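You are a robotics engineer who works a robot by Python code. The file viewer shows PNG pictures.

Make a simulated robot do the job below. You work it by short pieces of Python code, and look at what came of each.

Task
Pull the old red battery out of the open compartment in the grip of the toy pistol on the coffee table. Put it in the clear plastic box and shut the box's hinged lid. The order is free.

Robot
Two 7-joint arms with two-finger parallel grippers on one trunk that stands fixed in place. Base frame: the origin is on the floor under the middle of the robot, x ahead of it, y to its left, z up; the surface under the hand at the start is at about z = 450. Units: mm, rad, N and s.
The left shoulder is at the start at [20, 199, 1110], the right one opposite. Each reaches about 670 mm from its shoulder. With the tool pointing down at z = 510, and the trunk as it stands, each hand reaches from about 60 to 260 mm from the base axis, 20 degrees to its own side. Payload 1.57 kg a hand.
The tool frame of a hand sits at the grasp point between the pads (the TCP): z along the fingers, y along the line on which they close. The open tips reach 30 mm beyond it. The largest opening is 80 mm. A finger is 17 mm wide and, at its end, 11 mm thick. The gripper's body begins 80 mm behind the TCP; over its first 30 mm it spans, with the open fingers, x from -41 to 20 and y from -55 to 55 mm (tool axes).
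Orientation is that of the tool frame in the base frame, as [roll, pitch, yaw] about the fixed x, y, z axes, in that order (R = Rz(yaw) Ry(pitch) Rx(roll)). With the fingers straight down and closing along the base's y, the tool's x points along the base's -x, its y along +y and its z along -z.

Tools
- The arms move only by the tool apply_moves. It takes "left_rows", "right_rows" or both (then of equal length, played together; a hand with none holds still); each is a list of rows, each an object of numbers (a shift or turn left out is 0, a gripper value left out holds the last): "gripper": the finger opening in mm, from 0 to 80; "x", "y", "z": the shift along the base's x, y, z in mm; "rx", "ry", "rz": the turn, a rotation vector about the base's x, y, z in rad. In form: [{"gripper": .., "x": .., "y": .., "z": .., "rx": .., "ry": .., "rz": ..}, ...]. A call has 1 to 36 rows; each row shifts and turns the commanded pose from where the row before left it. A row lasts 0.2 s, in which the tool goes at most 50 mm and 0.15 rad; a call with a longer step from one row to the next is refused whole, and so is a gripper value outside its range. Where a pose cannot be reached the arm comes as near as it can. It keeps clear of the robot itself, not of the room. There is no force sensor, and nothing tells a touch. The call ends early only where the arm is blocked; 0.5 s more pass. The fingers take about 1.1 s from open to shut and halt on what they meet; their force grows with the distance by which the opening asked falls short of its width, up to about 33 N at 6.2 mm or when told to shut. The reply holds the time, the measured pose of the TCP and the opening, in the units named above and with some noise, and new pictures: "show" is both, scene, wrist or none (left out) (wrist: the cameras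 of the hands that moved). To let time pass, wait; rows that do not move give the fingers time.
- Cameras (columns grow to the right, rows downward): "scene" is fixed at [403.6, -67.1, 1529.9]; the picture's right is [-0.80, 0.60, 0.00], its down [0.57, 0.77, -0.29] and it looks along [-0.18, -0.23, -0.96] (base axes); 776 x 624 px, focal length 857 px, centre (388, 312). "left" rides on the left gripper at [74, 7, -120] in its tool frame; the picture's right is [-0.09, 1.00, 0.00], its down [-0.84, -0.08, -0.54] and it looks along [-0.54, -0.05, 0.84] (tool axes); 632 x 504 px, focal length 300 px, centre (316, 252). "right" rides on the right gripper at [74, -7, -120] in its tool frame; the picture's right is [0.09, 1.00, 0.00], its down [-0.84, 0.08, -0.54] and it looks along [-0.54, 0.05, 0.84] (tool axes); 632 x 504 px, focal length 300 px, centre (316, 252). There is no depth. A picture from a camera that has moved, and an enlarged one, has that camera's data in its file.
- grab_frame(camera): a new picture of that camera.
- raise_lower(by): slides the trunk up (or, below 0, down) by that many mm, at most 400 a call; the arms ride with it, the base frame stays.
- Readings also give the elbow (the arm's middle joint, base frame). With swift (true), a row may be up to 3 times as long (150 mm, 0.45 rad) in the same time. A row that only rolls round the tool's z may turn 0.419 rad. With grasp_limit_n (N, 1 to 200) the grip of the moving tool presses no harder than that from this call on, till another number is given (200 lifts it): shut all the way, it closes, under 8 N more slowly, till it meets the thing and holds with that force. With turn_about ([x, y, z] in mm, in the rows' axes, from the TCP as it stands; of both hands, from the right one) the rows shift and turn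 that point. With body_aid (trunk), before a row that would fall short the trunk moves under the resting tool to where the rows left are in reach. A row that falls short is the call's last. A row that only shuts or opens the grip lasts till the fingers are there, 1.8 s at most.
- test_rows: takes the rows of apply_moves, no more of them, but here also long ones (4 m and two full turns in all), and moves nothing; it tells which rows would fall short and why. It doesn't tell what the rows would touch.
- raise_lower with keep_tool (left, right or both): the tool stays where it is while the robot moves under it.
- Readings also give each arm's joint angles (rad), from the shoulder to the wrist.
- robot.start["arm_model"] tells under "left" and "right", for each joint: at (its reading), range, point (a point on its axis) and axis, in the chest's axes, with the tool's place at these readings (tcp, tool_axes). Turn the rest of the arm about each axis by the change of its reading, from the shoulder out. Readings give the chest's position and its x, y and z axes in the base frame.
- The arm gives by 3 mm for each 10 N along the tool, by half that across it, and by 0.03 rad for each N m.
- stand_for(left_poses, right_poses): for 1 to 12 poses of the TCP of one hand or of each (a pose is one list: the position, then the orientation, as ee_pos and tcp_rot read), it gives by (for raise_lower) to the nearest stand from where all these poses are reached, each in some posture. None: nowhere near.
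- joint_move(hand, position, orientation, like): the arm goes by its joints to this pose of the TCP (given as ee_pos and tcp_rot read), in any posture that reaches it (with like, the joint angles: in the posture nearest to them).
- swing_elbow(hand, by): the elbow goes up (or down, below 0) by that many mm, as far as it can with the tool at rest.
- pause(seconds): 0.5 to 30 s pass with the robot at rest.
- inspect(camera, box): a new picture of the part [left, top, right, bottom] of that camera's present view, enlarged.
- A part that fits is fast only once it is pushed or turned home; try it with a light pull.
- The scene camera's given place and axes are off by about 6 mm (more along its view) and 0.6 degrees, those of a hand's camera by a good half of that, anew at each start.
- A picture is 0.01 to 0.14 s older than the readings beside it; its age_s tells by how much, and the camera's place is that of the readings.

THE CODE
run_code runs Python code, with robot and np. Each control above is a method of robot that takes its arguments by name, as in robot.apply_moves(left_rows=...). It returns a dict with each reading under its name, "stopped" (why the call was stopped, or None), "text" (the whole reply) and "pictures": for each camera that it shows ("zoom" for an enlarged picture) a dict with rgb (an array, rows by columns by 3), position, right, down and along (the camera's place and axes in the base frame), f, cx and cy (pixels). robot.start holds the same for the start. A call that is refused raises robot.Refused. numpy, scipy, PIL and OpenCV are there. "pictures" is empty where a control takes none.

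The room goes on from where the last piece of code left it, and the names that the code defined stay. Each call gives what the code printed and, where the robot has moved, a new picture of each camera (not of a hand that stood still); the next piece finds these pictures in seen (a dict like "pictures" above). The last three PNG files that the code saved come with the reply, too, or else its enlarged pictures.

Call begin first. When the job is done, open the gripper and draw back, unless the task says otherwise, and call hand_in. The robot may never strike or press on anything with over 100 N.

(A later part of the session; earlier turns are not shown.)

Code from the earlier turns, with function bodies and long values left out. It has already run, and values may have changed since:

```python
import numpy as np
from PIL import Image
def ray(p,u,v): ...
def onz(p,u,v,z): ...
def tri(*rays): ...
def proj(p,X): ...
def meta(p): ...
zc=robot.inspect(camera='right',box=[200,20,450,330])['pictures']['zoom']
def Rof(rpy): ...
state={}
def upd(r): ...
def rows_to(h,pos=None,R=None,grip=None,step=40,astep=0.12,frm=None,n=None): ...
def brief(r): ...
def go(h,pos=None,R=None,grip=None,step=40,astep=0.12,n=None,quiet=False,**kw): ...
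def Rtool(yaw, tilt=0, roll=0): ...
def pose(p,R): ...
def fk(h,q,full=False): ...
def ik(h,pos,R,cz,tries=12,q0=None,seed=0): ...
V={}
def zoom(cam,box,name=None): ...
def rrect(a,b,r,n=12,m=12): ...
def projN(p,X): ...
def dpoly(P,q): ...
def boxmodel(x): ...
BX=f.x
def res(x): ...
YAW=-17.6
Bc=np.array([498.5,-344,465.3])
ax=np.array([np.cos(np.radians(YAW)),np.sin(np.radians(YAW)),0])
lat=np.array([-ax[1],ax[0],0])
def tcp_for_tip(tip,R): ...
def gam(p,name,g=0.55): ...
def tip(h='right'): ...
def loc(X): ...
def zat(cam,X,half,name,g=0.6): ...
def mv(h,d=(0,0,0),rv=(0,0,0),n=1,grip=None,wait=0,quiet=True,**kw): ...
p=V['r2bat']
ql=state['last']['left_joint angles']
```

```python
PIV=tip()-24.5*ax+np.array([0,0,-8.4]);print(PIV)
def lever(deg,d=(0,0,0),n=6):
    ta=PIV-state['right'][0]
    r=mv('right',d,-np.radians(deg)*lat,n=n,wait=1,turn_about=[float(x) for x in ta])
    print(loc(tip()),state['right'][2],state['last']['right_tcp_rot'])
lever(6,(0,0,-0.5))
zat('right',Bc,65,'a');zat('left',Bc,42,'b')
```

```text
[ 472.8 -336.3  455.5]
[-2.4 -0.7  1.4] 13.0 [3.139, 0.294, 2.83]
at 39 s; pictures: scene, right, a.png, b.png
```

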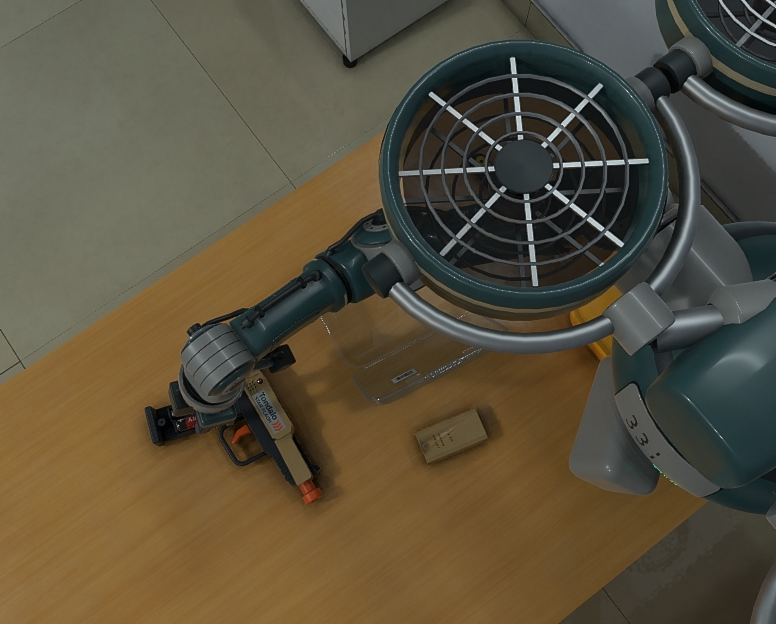

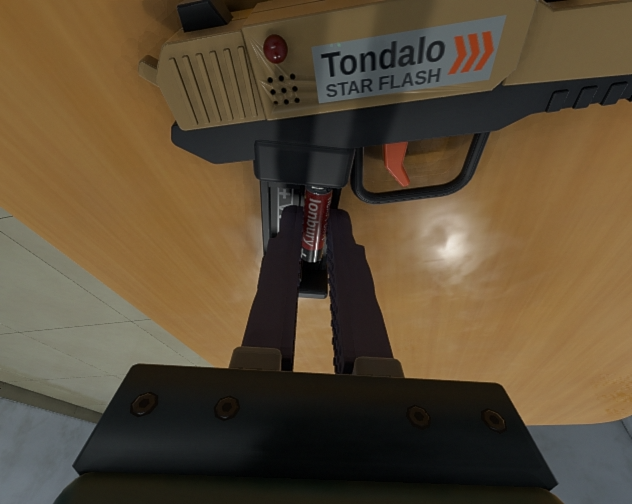

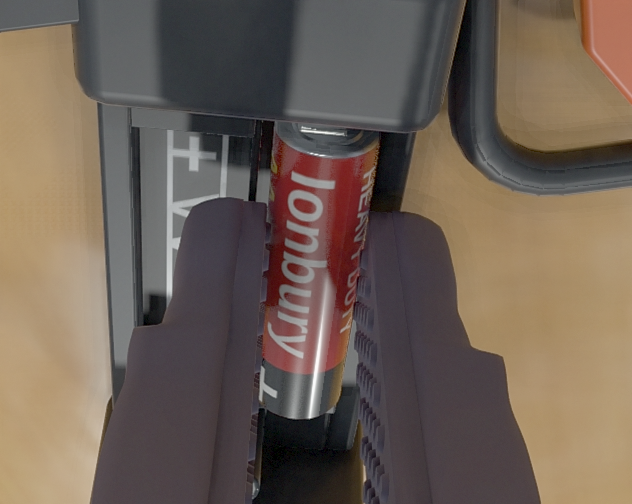

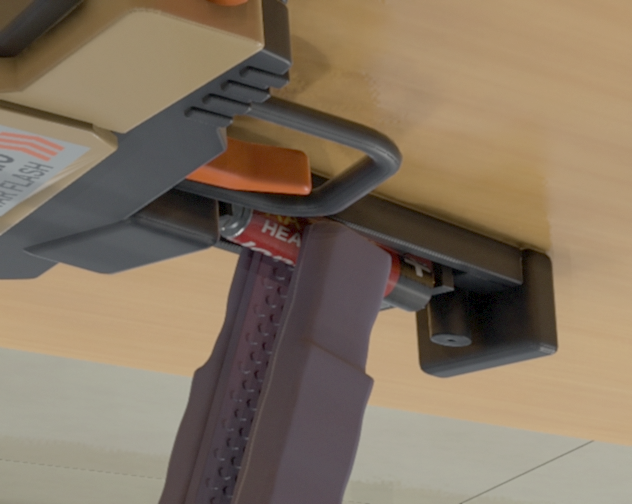

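```python
lever(7,(0,0,0),n=7)
zat('right',Bc,65,'a');zat('left',Bc,42,'b')
```

```text
[-4.8 -0.3  3.1] 13.0 [3.134, 0.421, 2.827]
at 41 s; pictures: scene, right, a.png, b.png
```

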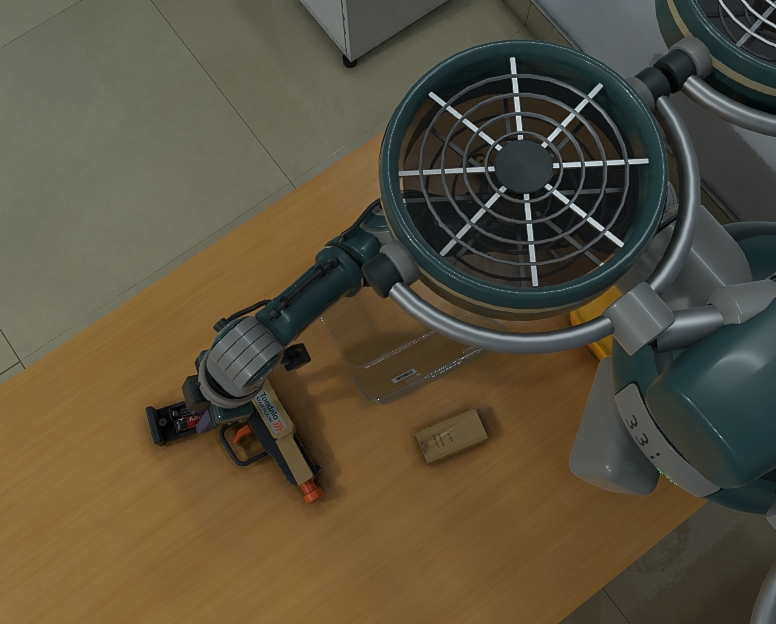

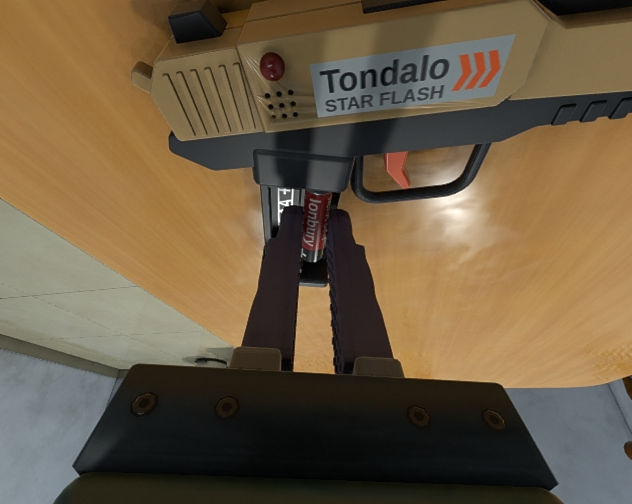

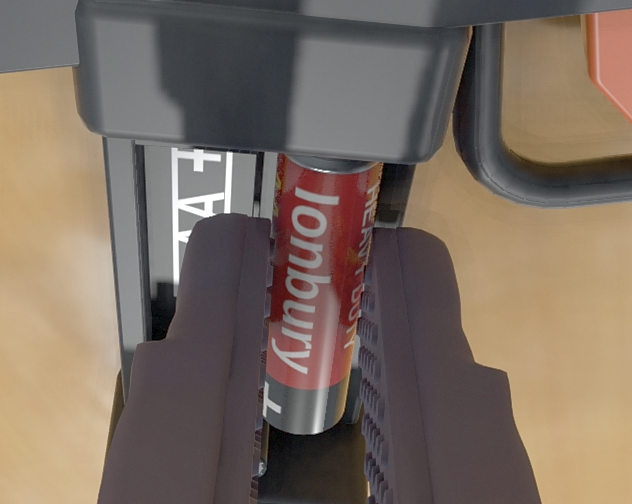

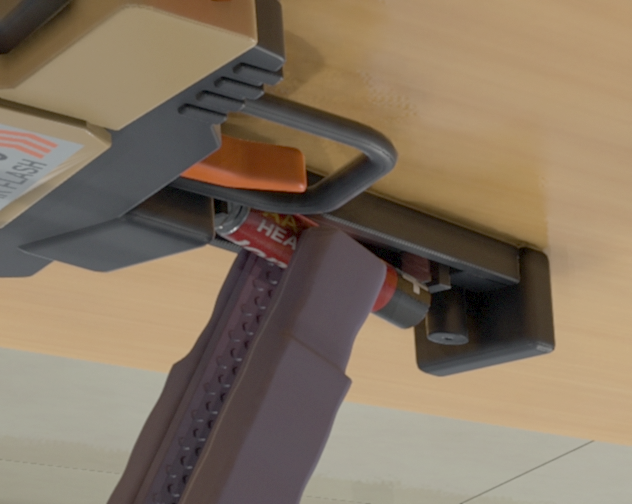

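```python
lever(6,(0,0,0),n=6)
zat('right',Bc,65,'a');zat('left',Bc,42,'b');zat('scene',[480,-350,470],45,'c')
```

```text
[-5.6  0.8  4.9] 13.0 [3.133, 0.521, 2.827]
at 42 s; pictures: scene, right, a.png, b.png, c.png
```

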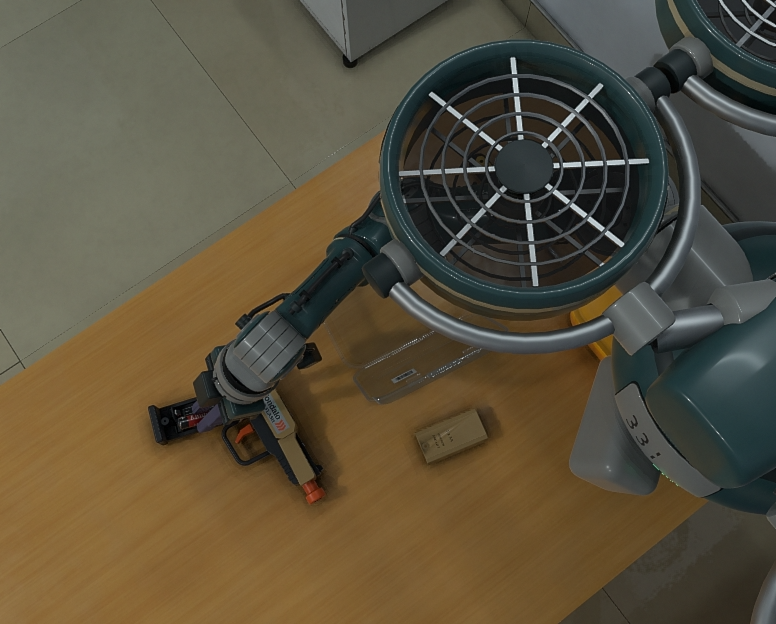

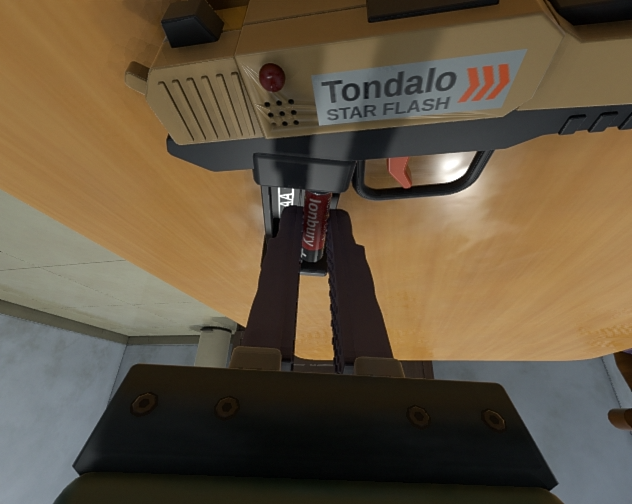

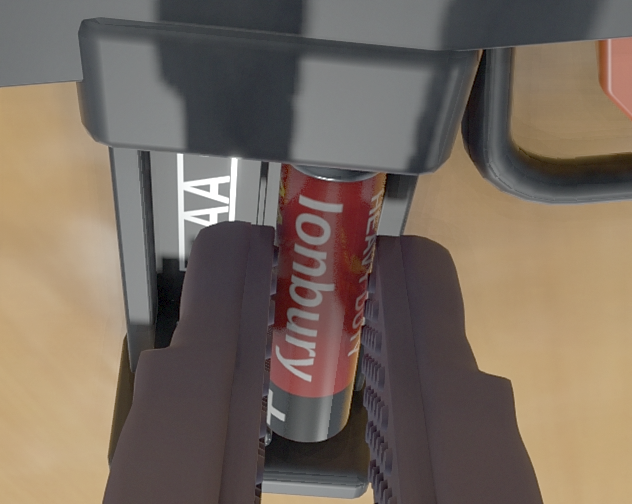

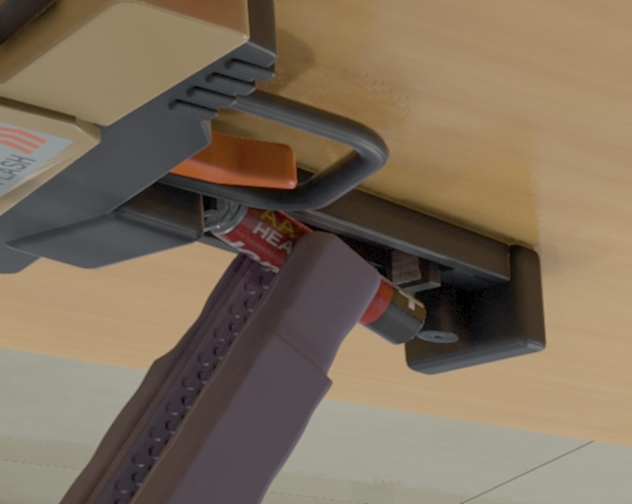

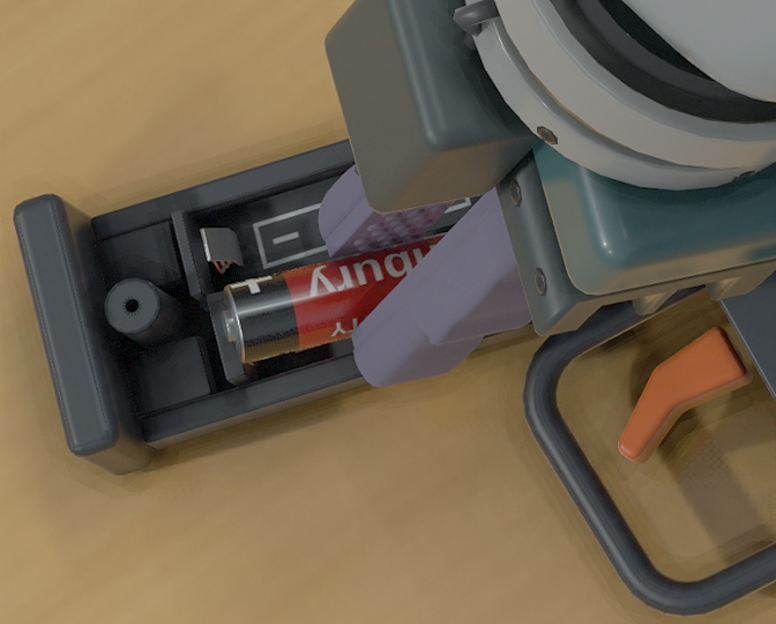

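```python
mv('right',4*ax+np.array([0,0,4]),n=4)
mv('right',2*ax+np.array([0,0,10]),n=5,wait=1)
print(loc(tip()),state['right'][2])
zat('right',Bc,65,'a');zat('left',Bc,42,'b')
```

```text
[ 0.9 -0.4 19.1] 13.0
at 45 s; pictures: scene, right, a.png, b.png
```

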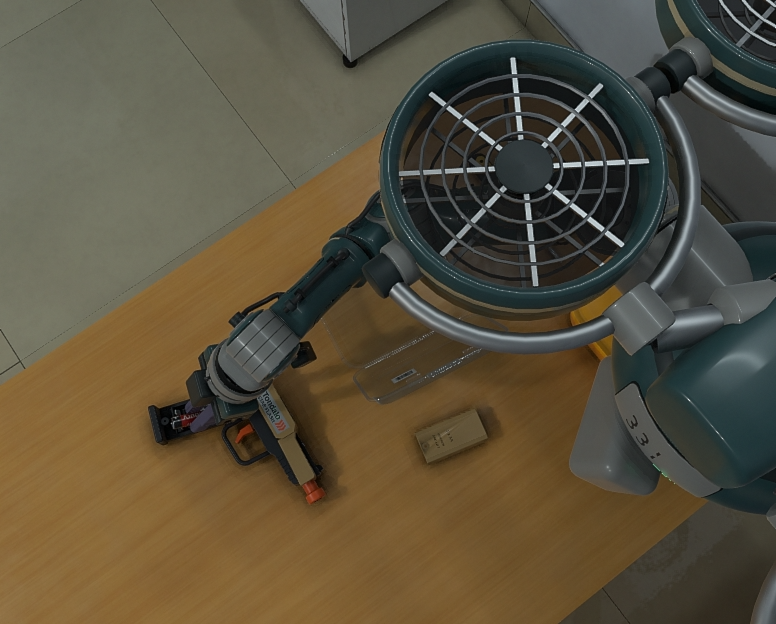

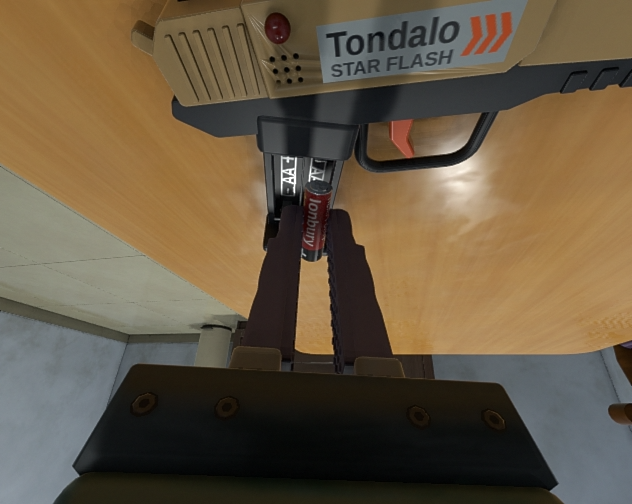

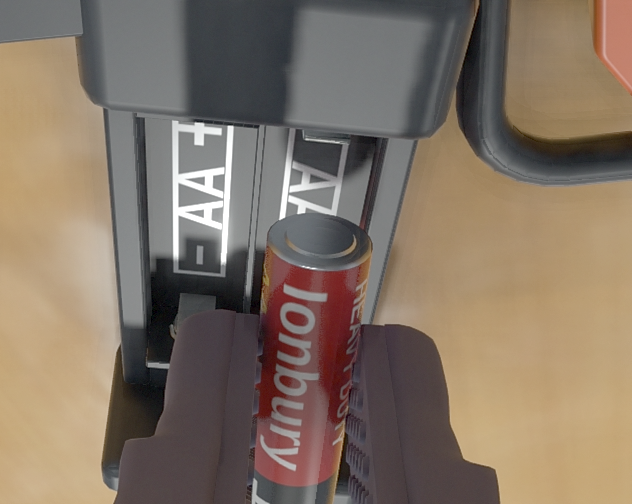

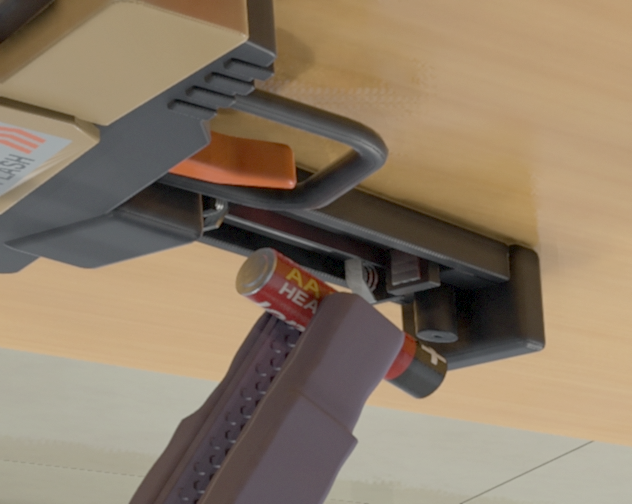

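```python
mv('right',[0,0,25],n=3)
r=go('right',[470,-345,560],Rtool(YAW,11),step=15,astep=0.06,quiet=True)
r=upd(robot.raise_lower(by=130));brief(r)
Rb=Rtool(-9,11)
print(robot.test_rows(right_rows=rows_to('right',[240,-335,640],Rb,step=1000,astep=10)+[dict(z=-155)])['text'])
```

```text
STOPPED the arm was blocked; the commanded pose is now the measured one
left [425.9, 126.3, 737.1] [-3.126, 0.983, 2.56] w 79.8 q [1.157, 1.0, -0.88, 2.143, 1.127, -1.08, 0.496] el [161.7, 389.5, 766.3]
right [468.7, -344.4, 641.0] [-3.141, 0.196, 2.839] w 13.0 q [1.272, 0.616, -0.625, 0.953, 0.799, -1.81, 0.339] el [221.8, -324.8, 770.8]
chest [-0.1, -0.2, 812.1] t 49.4
every row is in reach
at 49 s; pictures: scene, right, left
```

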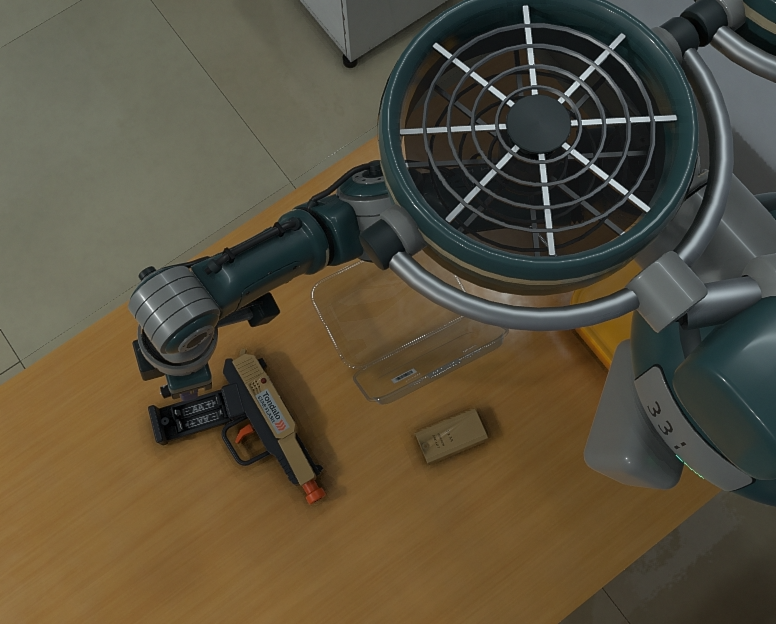

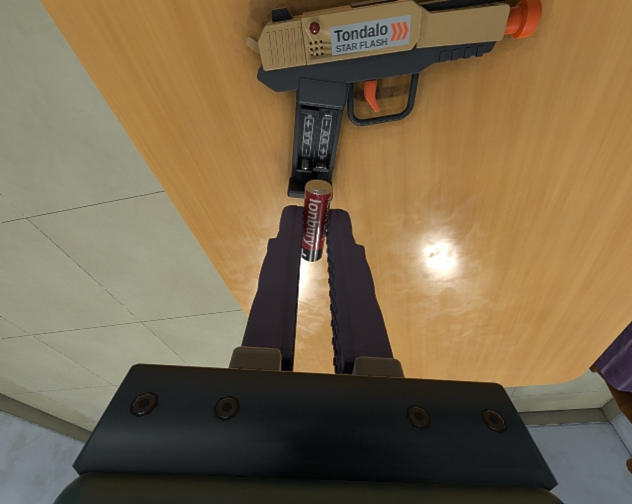

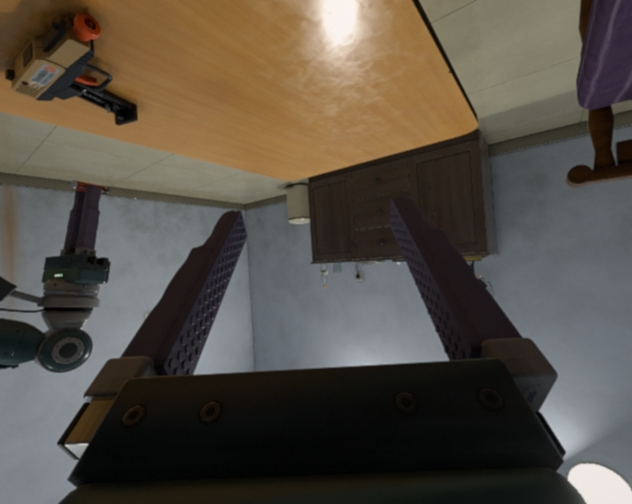

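```python
print(r['text'])
r2=upd(robot.pause(seconds=0.5));print(r2['text'])
zoom('scene',[295,220,525,415],'sbox2')
```

```text
time_s: 49.4
left_ee_pos: [425.9, 126.3, 737.1]
left_tcp_rot: [-3.126, 0.983, 2.56]
left_width: 79.8
left_joint angles: [1.157, 1.0, -0.88, 2.143, 1.127, -1.08, 0.496]
left_elbow: [161.7, 389.5, 766.3]
right_ee_pos: [468.7, -344.4, 641.0]
right_tcp_rot: [-3.141, 0.196, 2.839]
right_width: 13.0
right_joint angles: [1.272, 0.616, -0.625, 0.953, 0.799, -1.81, 0.339]
right_elbow: [221.8, -324.8, 770.8]
trunk travel left (down, up): [-189.0, 1051.0]
chest position: [-0.1, -0.2, 812.1]
chest axes: [[1.0, 0.0, -0.0007], [0.0, 1.0, 0.0001], [0.0007, -0.0001, 1.0]]
stopped: the arm was blocked; the commanded pose is now the measured one
time_s: 49.9
left_ee_pos: [426.1, 125.0, 738.9]
left_tcp_rot: [-3.127, 0.984, 2.558]
left_width: 79.8
left_joint angles: [1.157, 1.0, -0.88, 2.143, 1.127, -1.08, 0.496]
left_elbow: [160.9, 388.1, 769.7]
right_ee_pos: [468.4, -343.4, 642.9]
right_tcp_rot: [-3.141, 0.196, 2.839]
right_width: 13.0
right_joint angles: [1.271, 0.616, -0.625, 0.951, 0.799, -1.81, 0.339]
right_elbow: [220.1, -322.2, 773.2]
trunk travel left (down, up): [-189.0, 1051.0]
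chest position: [0.6, 0.9, 812.8]
chest axes: [[1.0, 0.0, -0.0002], [0.0, 1.0, 0.0], [0.0002, 0.0, 1.0]]
at 50 s; pictures: scene, sbox2.png
```

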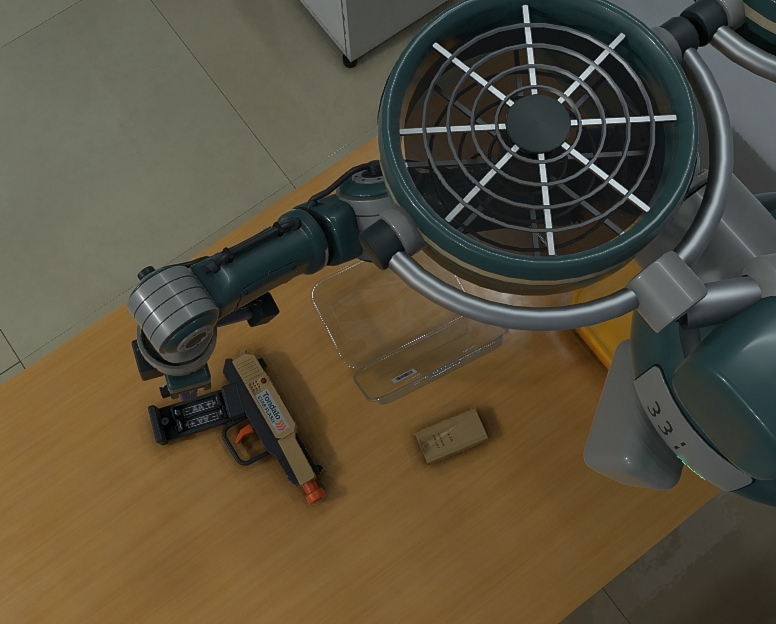

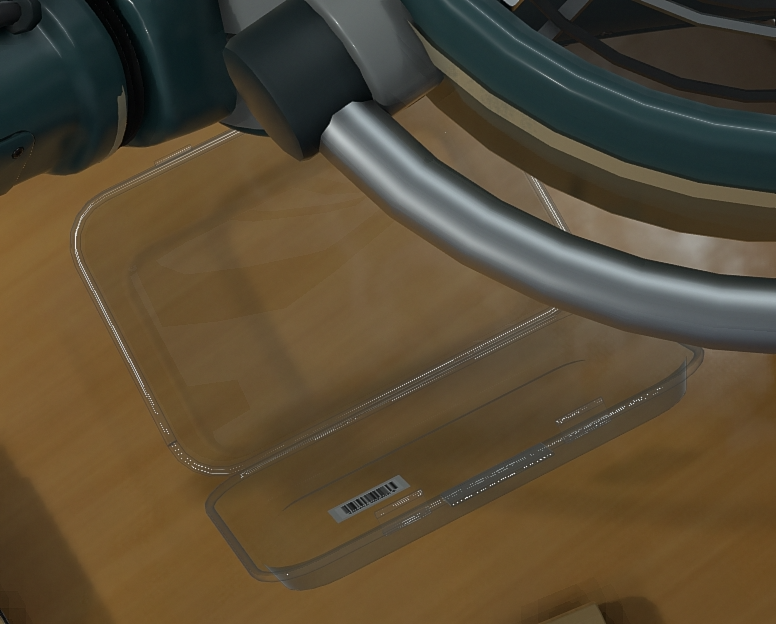

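```python
r=go('left',[420,150,680],Rtool(-35,40),step=20,astep=0.08)
for i in range(2):
    r=upd(robot.raise_lower(by=45));brief(r)
    if r['stopped']:break
```

```text
left [420.0, 150.6, 683.6] [-3.141, 0.707, 2.533] w 79.8 q [1.187, 0.963, -0.956, 2.007, 1.25, -1.258, 0.351] el [168.3, 384.7, 771.6]
right [468.6, -343.5, 643.0] [-3.141, 0.194, 2.839] w 13.0 q [1.272, 0.614, -0.625, 0.949, 0.799, -1.81, 0.339] el [220.1, -322.2, 773.2]
chest [0.8, 0.9, 812.8] t 51.8
left [420.8, 150.1, 728.5] [3.141, 0.705, 2.533] w 79.8 q [1.196, 0.965, -0.967, 2.007, 1.253, -1.255, 0.353] el [169.3, 383.5, 813.9]
right [468.2, -344.4, 686.6] [-3.139, 0.194, 2.839] w 13.0 q [1.272, 0.614, -0.623, 0.951, 0.798, -1.813, 0.339] el [221.8, -325.1, 816.8]
chest [-0.3, -0.4, 857.0] t 53.0
left [419.9, 150.7, 773.4] [3.141, 0.708, 2.534] w 79.8 q [1.183, 0.967, -0.963, 2.007, 1.248, -1.25, 0.349] el [169.6, 384.0, 860.4]
right [469.3, -344.3, 729.8] [-3.139, 0.194, 2.839] w 13.0 q [1.265, 0.614, -0.62, 0.949, 0.794, -1.806, 0.335] el [221.1, -324.2, 863.4]
chest [-0.2, -0.2, 905.4] t 54.2
at 54 s; pictures: scene, right, left
```

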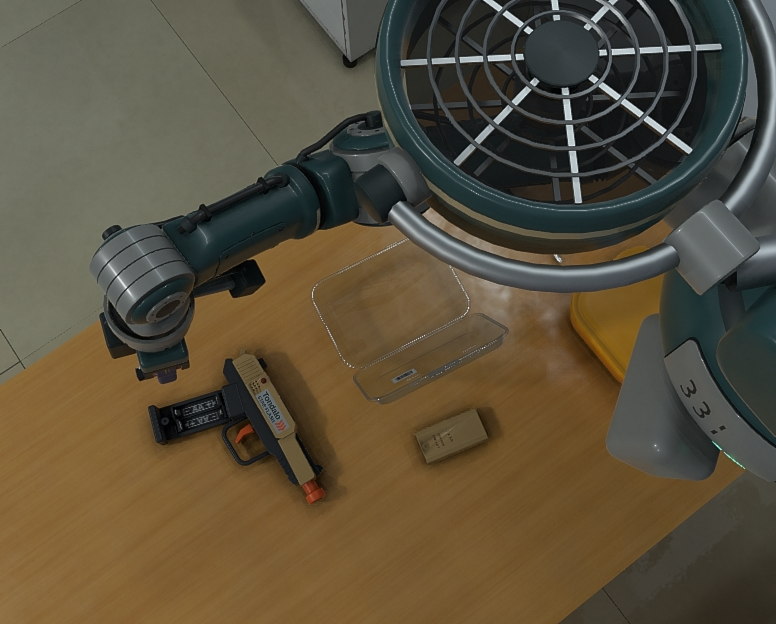

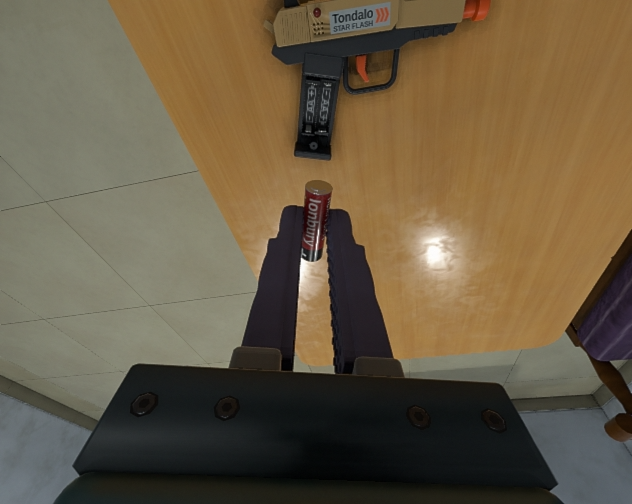

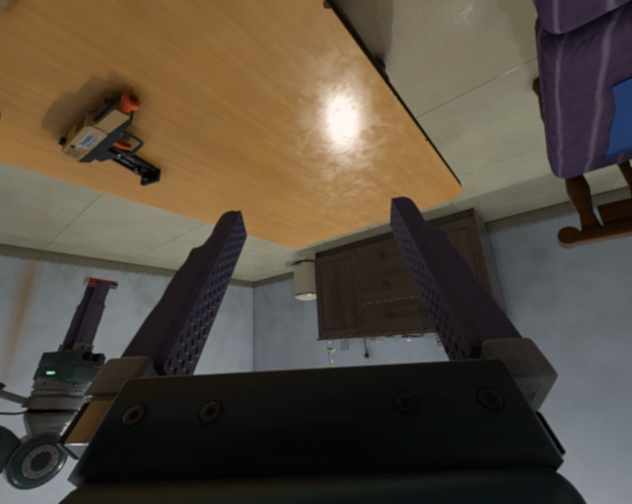

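```python
r=go('right',[330,-350,640],Rb,step=25,quiet=True)
r=go('right',[240,-335,590],Rb,step=25)
V['rb1']=robot.grab_frame(camera='right')['pictures']['right']
print(robot.test_rows(left_rows=rows_to('left',[420,30,640],Rtool(-115,25),step=1000,astep=10))['text'])
```

```text
left [421.4, 151.3, 774.2] [3.141, 0.708, 2.534] w 79.8 q [1.185, 0.967, -0.962, 2.007, 1.248, -1.251, 0.349] el [169.6, 384.0, 860.4]
right [240.8, -336.2, 588.3] [-3.138, 0.193, 2.986] w 13.0 q [-0.602, 1.326, 0.202, 2.238, 1.005, -1.248, 0.801] el [10.9, -435.2, 847.8]
chest [-0.1, -0.3, 905.7] t 57.6
every row is in reach
at 58 s; pictures: scene, right
```

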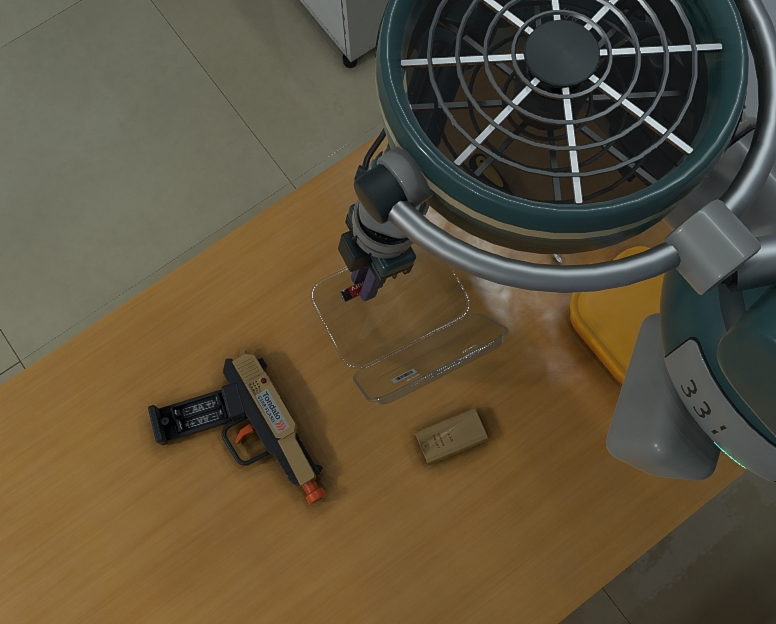

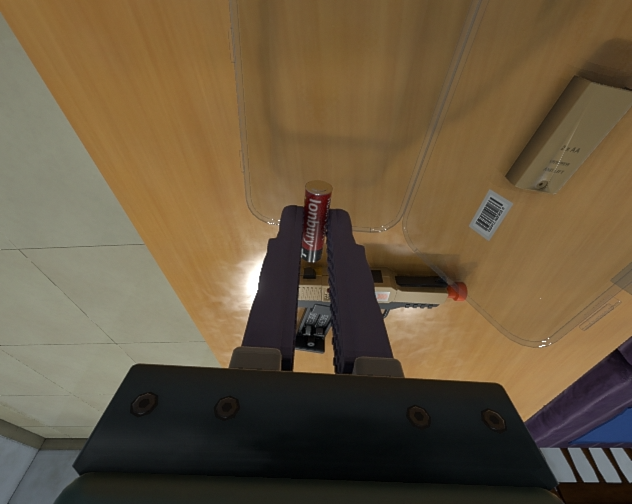

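```python
r=go('left',[420,30,640],Rtool(-115,25))
zat('left',[230,-290,510],75,'lb1',0.8)
import cv2
def table_z(pa,pb,region,zs=np.arange(435,462,0.5)):
    xs=np.arange(region[0],region[1],0.7);ys=np.arange(region[2],region[3],0.7);X,Y=np.meshgrid(xs,ys);out=[]
    def hp(p):
        g=p['rgb'].astype(np.float32).mean(2);return g
    ga,gb=hp(pa),hp(pb)
    for z in zs:
        Pn=np.c_[X.ravel(),Y.ravel(),np.full(X.size,z)];I=[]
        for p,g in((pa,ga),(pb,gb)):
            uv=projN(p,Pn).astype(np.float32)
            im=cv2.remap(g,uv[:,0].reshape(X.shape)-.5,uv[:,1].reshape(X.shape)-.5,cv2.INTER_LINEAR)
            im=cv2.GaussianBlur(im,(0,0),1.5)-cv2.GaussianBlur(im,(0,0),6);I.append(im.ravel())
        out.append(np.corrcoef(*I)[0,1])
    return zs[int(np.argmax(out))],round(max(out),2)
print(table_z(V['r5'],V['r6'],[470,520,-440,-400]),table_z(V['r5'],V['r7'],[440,500,-450,-400]),table_z(V['r6'],V['r7'],[470,540,-240,-200]),table_z(V['r2'],V['r1'],[330,380,-400,-250]))
print('cover corner',tri(ray(V['rb1'],506,178),ray(V['r2box'],475,94),ray(zc,402,270)))
```

```text
left [419.0, 27.7, 639.7] [3.14, 0.432, 1.131] w 79.8 q [1.286, 0.093, -1.192, 0.661, 1.557, -1.52, -1.506] el [249.3, 197.5, 845.2]
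right [240.8, -335.9, 588.3] [-3.138, 0.192, 2.985] w 13.0 q [-0.6, 1.326, 0.201, 2.236, 1.009, -1.248, 0.801] el [10.9, -435.2, 847.8]
chest [-0.2, -0.1, 905.7] t 60.5
(np.float64(453.5), np.float64(0.3)) (np.float64(455.0), np.float64(0.48)) (np.float64(449.5), np.float64(0.86)) (np.float64(435.0), np.float64(0.95))
cover corner (array([ 292.1, -175.8,  454.7]), [0.2, 1.0, 1.0])
at 61 s; pictures: scene, left, lb1.png
```

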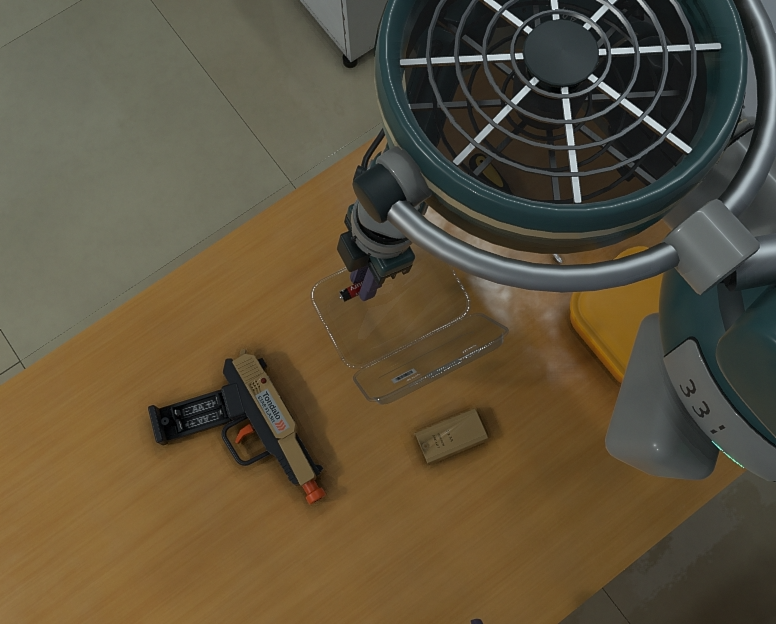

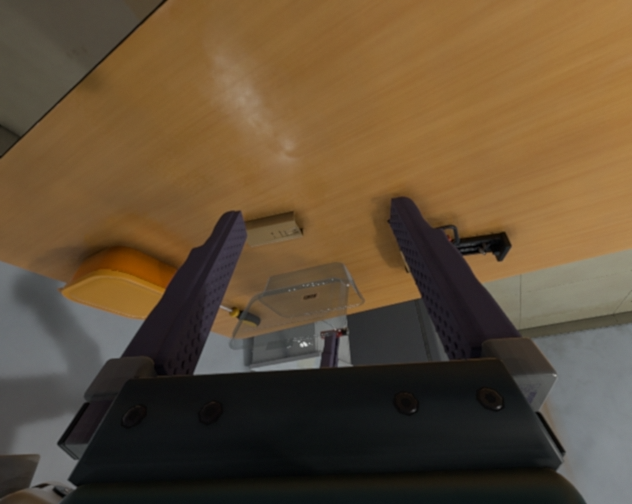

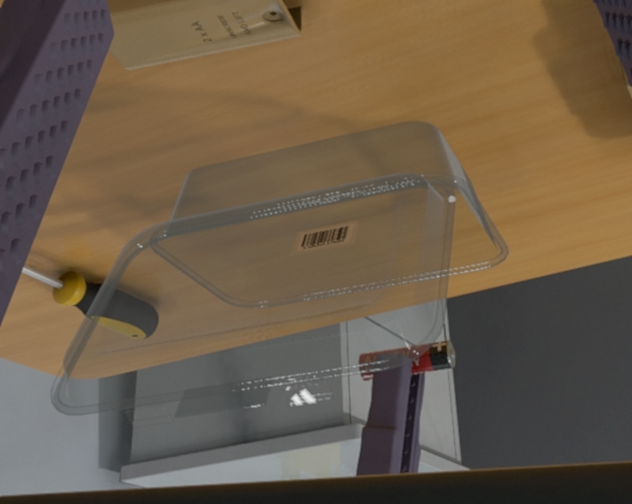

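```python
r=go('right',tcp_for_tip([235,-330,490],Rb),Rb,step=20,quiet=True)
r=go('right',tcp_for_tip([235,-330,465],Rb),Rb,step=6,quiet=True)
mv('right',wait=1);print(tip(),state['right'][2])
zat('left',[235,-330,470],45,'b',0.8);zat('right',[235,-330,460],80,'a',0.8)
```

```text
[ 233.9 -331.7  464.5] 13.0
at 64 s; pictures: scene, right, b.png, a.png
```

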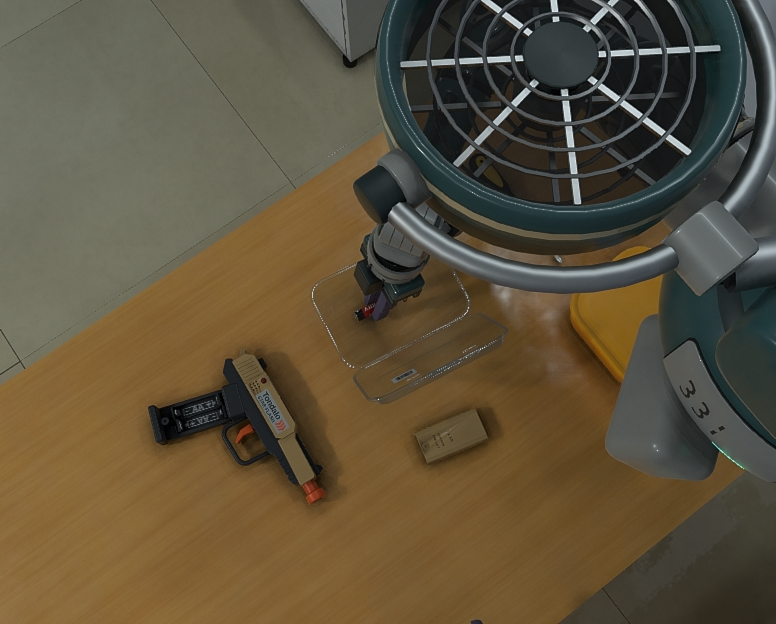

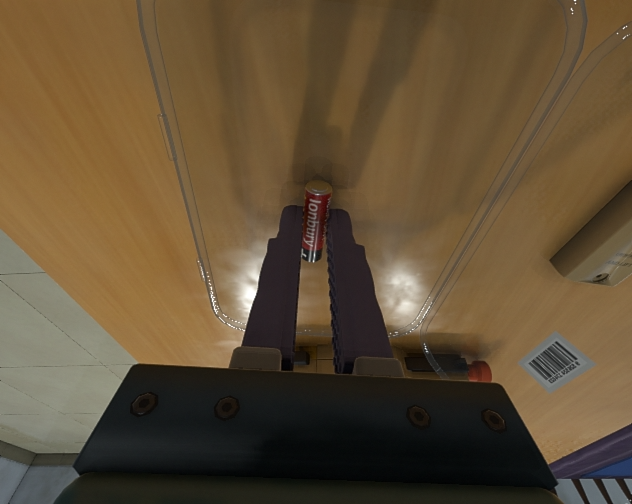

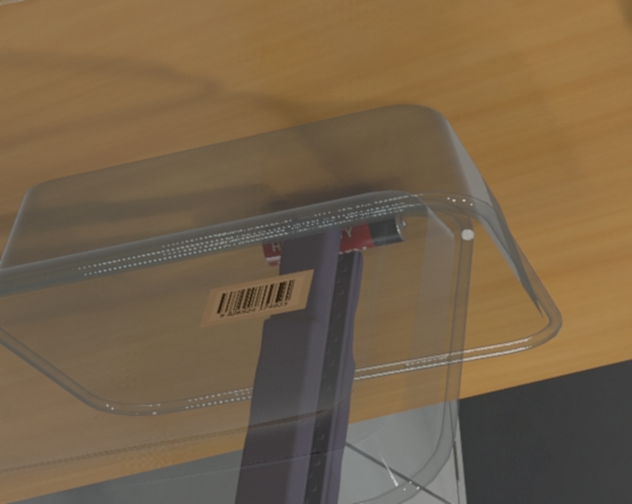

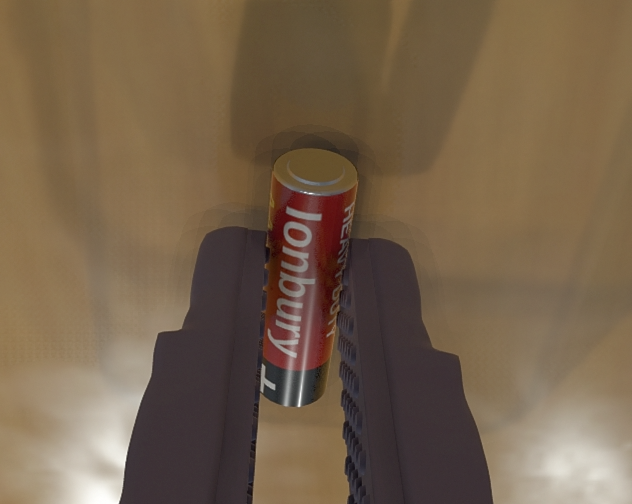

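```python
for i in range(3):
    mv('right',[0,0,-1.8],n=1,wait=2);print(tip(),state['right'][2],state['last']['right_tcp_rot'])
zat('left',[235,-330,470],45,'b',0.8);zat('right',[235,-330,460],80,'a',0.8)
```

```text
[ 234.7 -331.8  462. ] 13.0 [3.138, 0.196, 2.983]
[ 234.7 -332.2  460.1] 13.0 [3.138, 0.196, 2.983]
[ 234.7 -332.4  459.7] 13.0 [3.136, 0.196, 2.983]
at 66 s; pictures: scene, right, b.png, a.png
```

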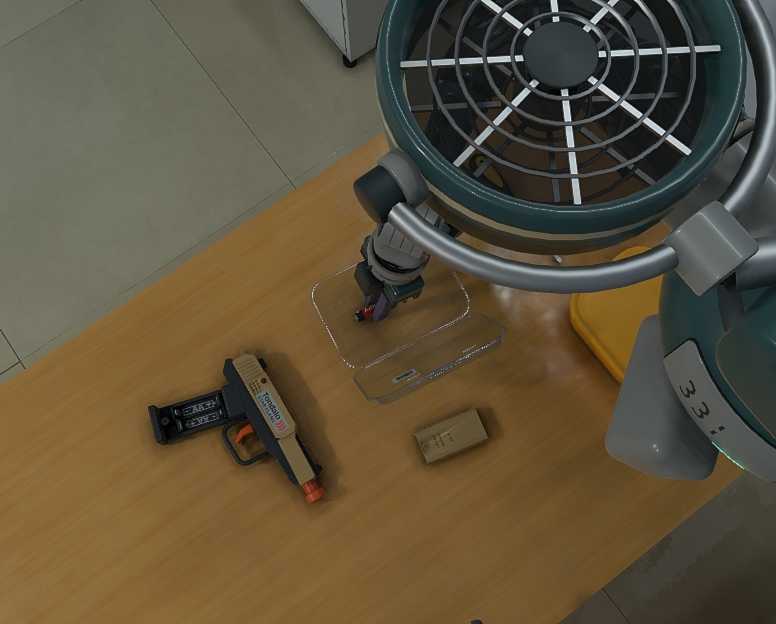

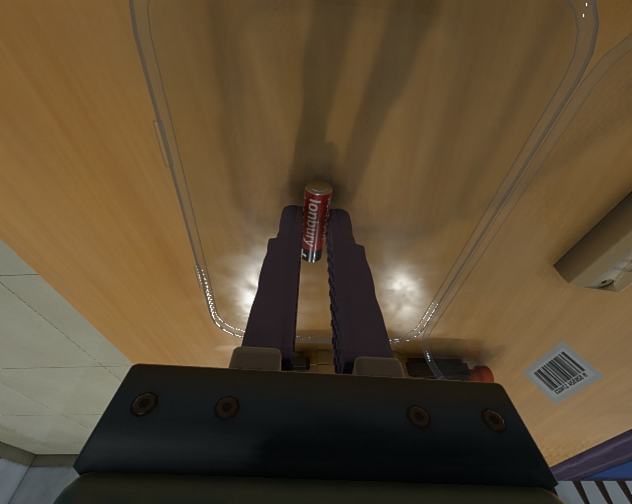

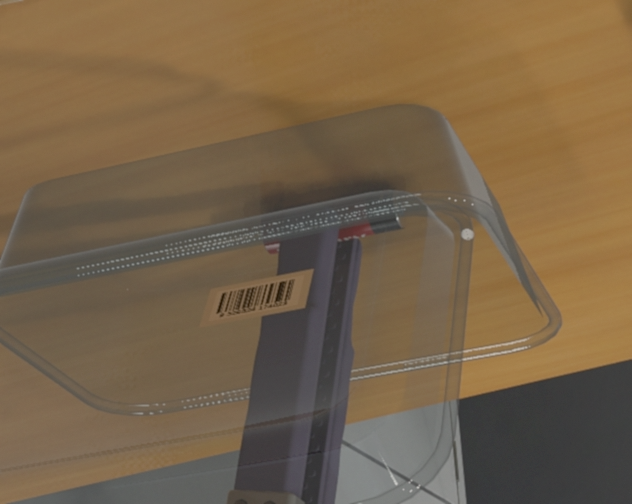

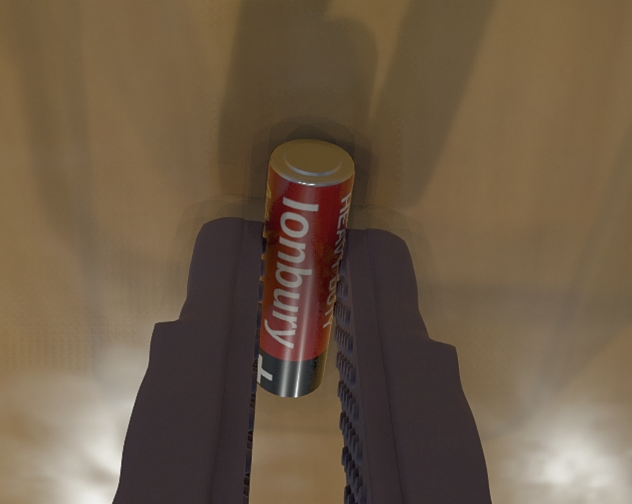

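```python
mv('right',grip=17,wait=2)
mv('right',grip=28,wait=2);print(tip(),state['right'][2])
mv('right',[0,0,20],n=3)
r=go('right',[235,-345,640],Rtool(-9,0),step=25)
V['rb2']=robot.grab_frame(camera='right')['pictures']['right']
```

```text
[ 234.7 -332.4  459.7] 27.4
left [419.4, 27.6, 639.3] [3.14, 0.433, 1.135] w 79.8 q [1.288, 0.096, -1.192, 0.67, 1.555, -1.52, -1.497] el [250.7, 198.3, 842.6]
right [233.1, -342.8, 641.0] [-3.139, -0.006, 2.99] w 27.4 q [-0.492, 1.482, 0.309, 2.157, 1.405, -1.466, 0.712] el [33.6, -439.2, 879.5]
chest [0.9, -0.4, 902.8] t 71.1
at 71 s; pictures: scene, right
```

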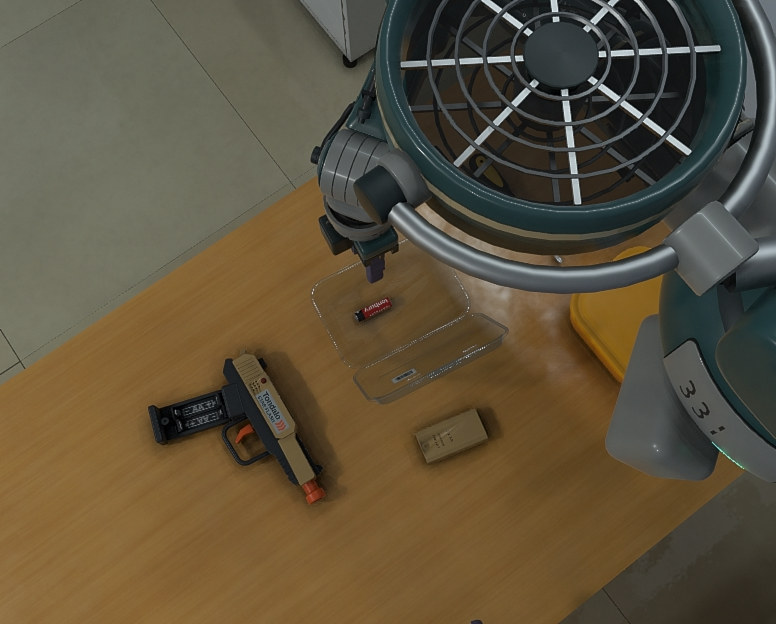

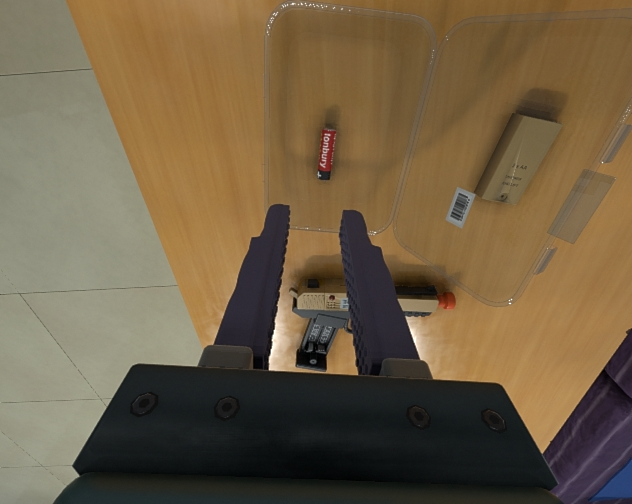

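```python
z=zoom('right',[245,0,632,310]);V['rb2z']=z;gam(z,'a',0.8)
zat('left',[230,-270,530],62,'lb2',0.8)
def overlay(p,curves,name,g=0.8):
    im=np.ascontiguousarray((255*(p['rgb']/255.)**g).astype(np.uint8))
    for C in curves:
        for q in projN(p,C):
            if np.isfinite(q).all() and abs(q).max()<1e4: cv2.circle(im,(int(q[0]),int(q[1])),1,(0,255,0),-1)
    Image.fromarray(im).save(name+'.png')
overlay(V['rb2z'],boxmodel(BX),'a');overlay(V['lb2'],boxmodel(BX),'lb2')
```

```text
at 71 s; pictures: a.png, lb2.png
```

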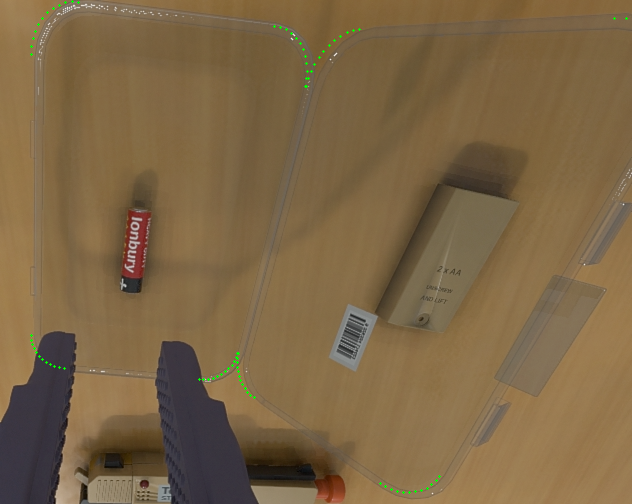

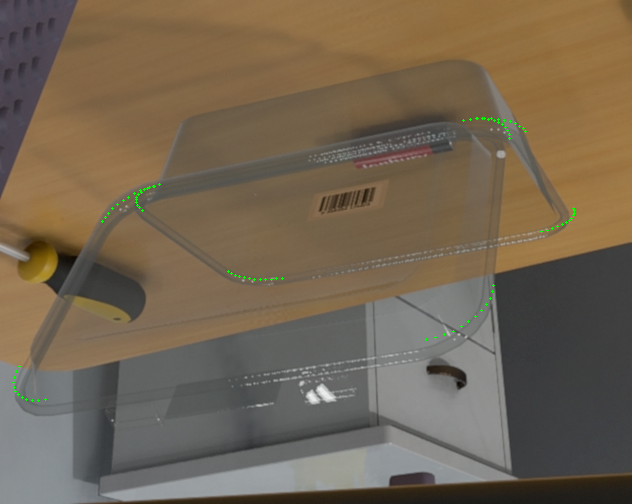

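```python
for i in range(2):
    r=upd(robot.raise_lower(by=45))
    if r['stopped']: print(r['stopped']);break
by=np.radians(-8.9);ex=np.array([np.cos(by),np.sin(by),0]);ey=np.array([-ex[1],ex[0],0]);ez=np.array([0,0,1.])
H=np.array([220.2,-324.1,490])+64*ey
Rl=Rtool(-98.9,0)
def tcp_edge(a,b):  # TCP for the tips' front edge at (a along ey, b up) from the hinge
    return H+(a+8.5)*ey+(b+30)*ez
def arc(phi,rho,d=13):
    f=np.radians(phi);return (-rho*np.cos(f)+d*np.sin(f), rho*np.sin(f)+d*np.cos(f))
W=[tcp_edge(105,190),tcp_edge(105,92),tcp_edge(13,100),tcp_edge(*arc(60,110)),tcp_edge(*arc(30,112)),tcp_edge(*arc(0,112))]
rows=[];frm=state['right']
for w in W:
    rows+=rows_to('right',w,Rl,step=1000,astep=10,frm=frm);frm=(w,Rl,0)
print(np.array(W));brief(r);print(robot.test_rows(right_rows=rows)['text'])
```

```text
[[ 247.7 -148.7  710. ]
 [ 247.7 -148.7  612. ]
 [ 233.4 -239.6  620. ]
 [ 224.6 -295.7  621.8]
 [ 217.4 -341.9  587.3]
 [ 214.1 -363.1  533. ]]
left [419.6, 27.9, 730.0] [3.14, 0.432, 1.134] w 79.8 q [1.281, 0.094, -1.197, 0.665, 1.555, -1.511, -1.504] el [254.7, 195.0, 933.7]
right [233.7, -344.1, 729.8] [-3.139, -0.006, 2.99] w 27.4 q [-0.428, 1.466, 0.241, 2.152, 1.389, -1.471, 0.709] el [34.5, -436.2, 966.7]
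chest [-0.6, -0.1, 996.6] t 73.5
every row is in reach
at 74 s; pictures: scene, right, left
```

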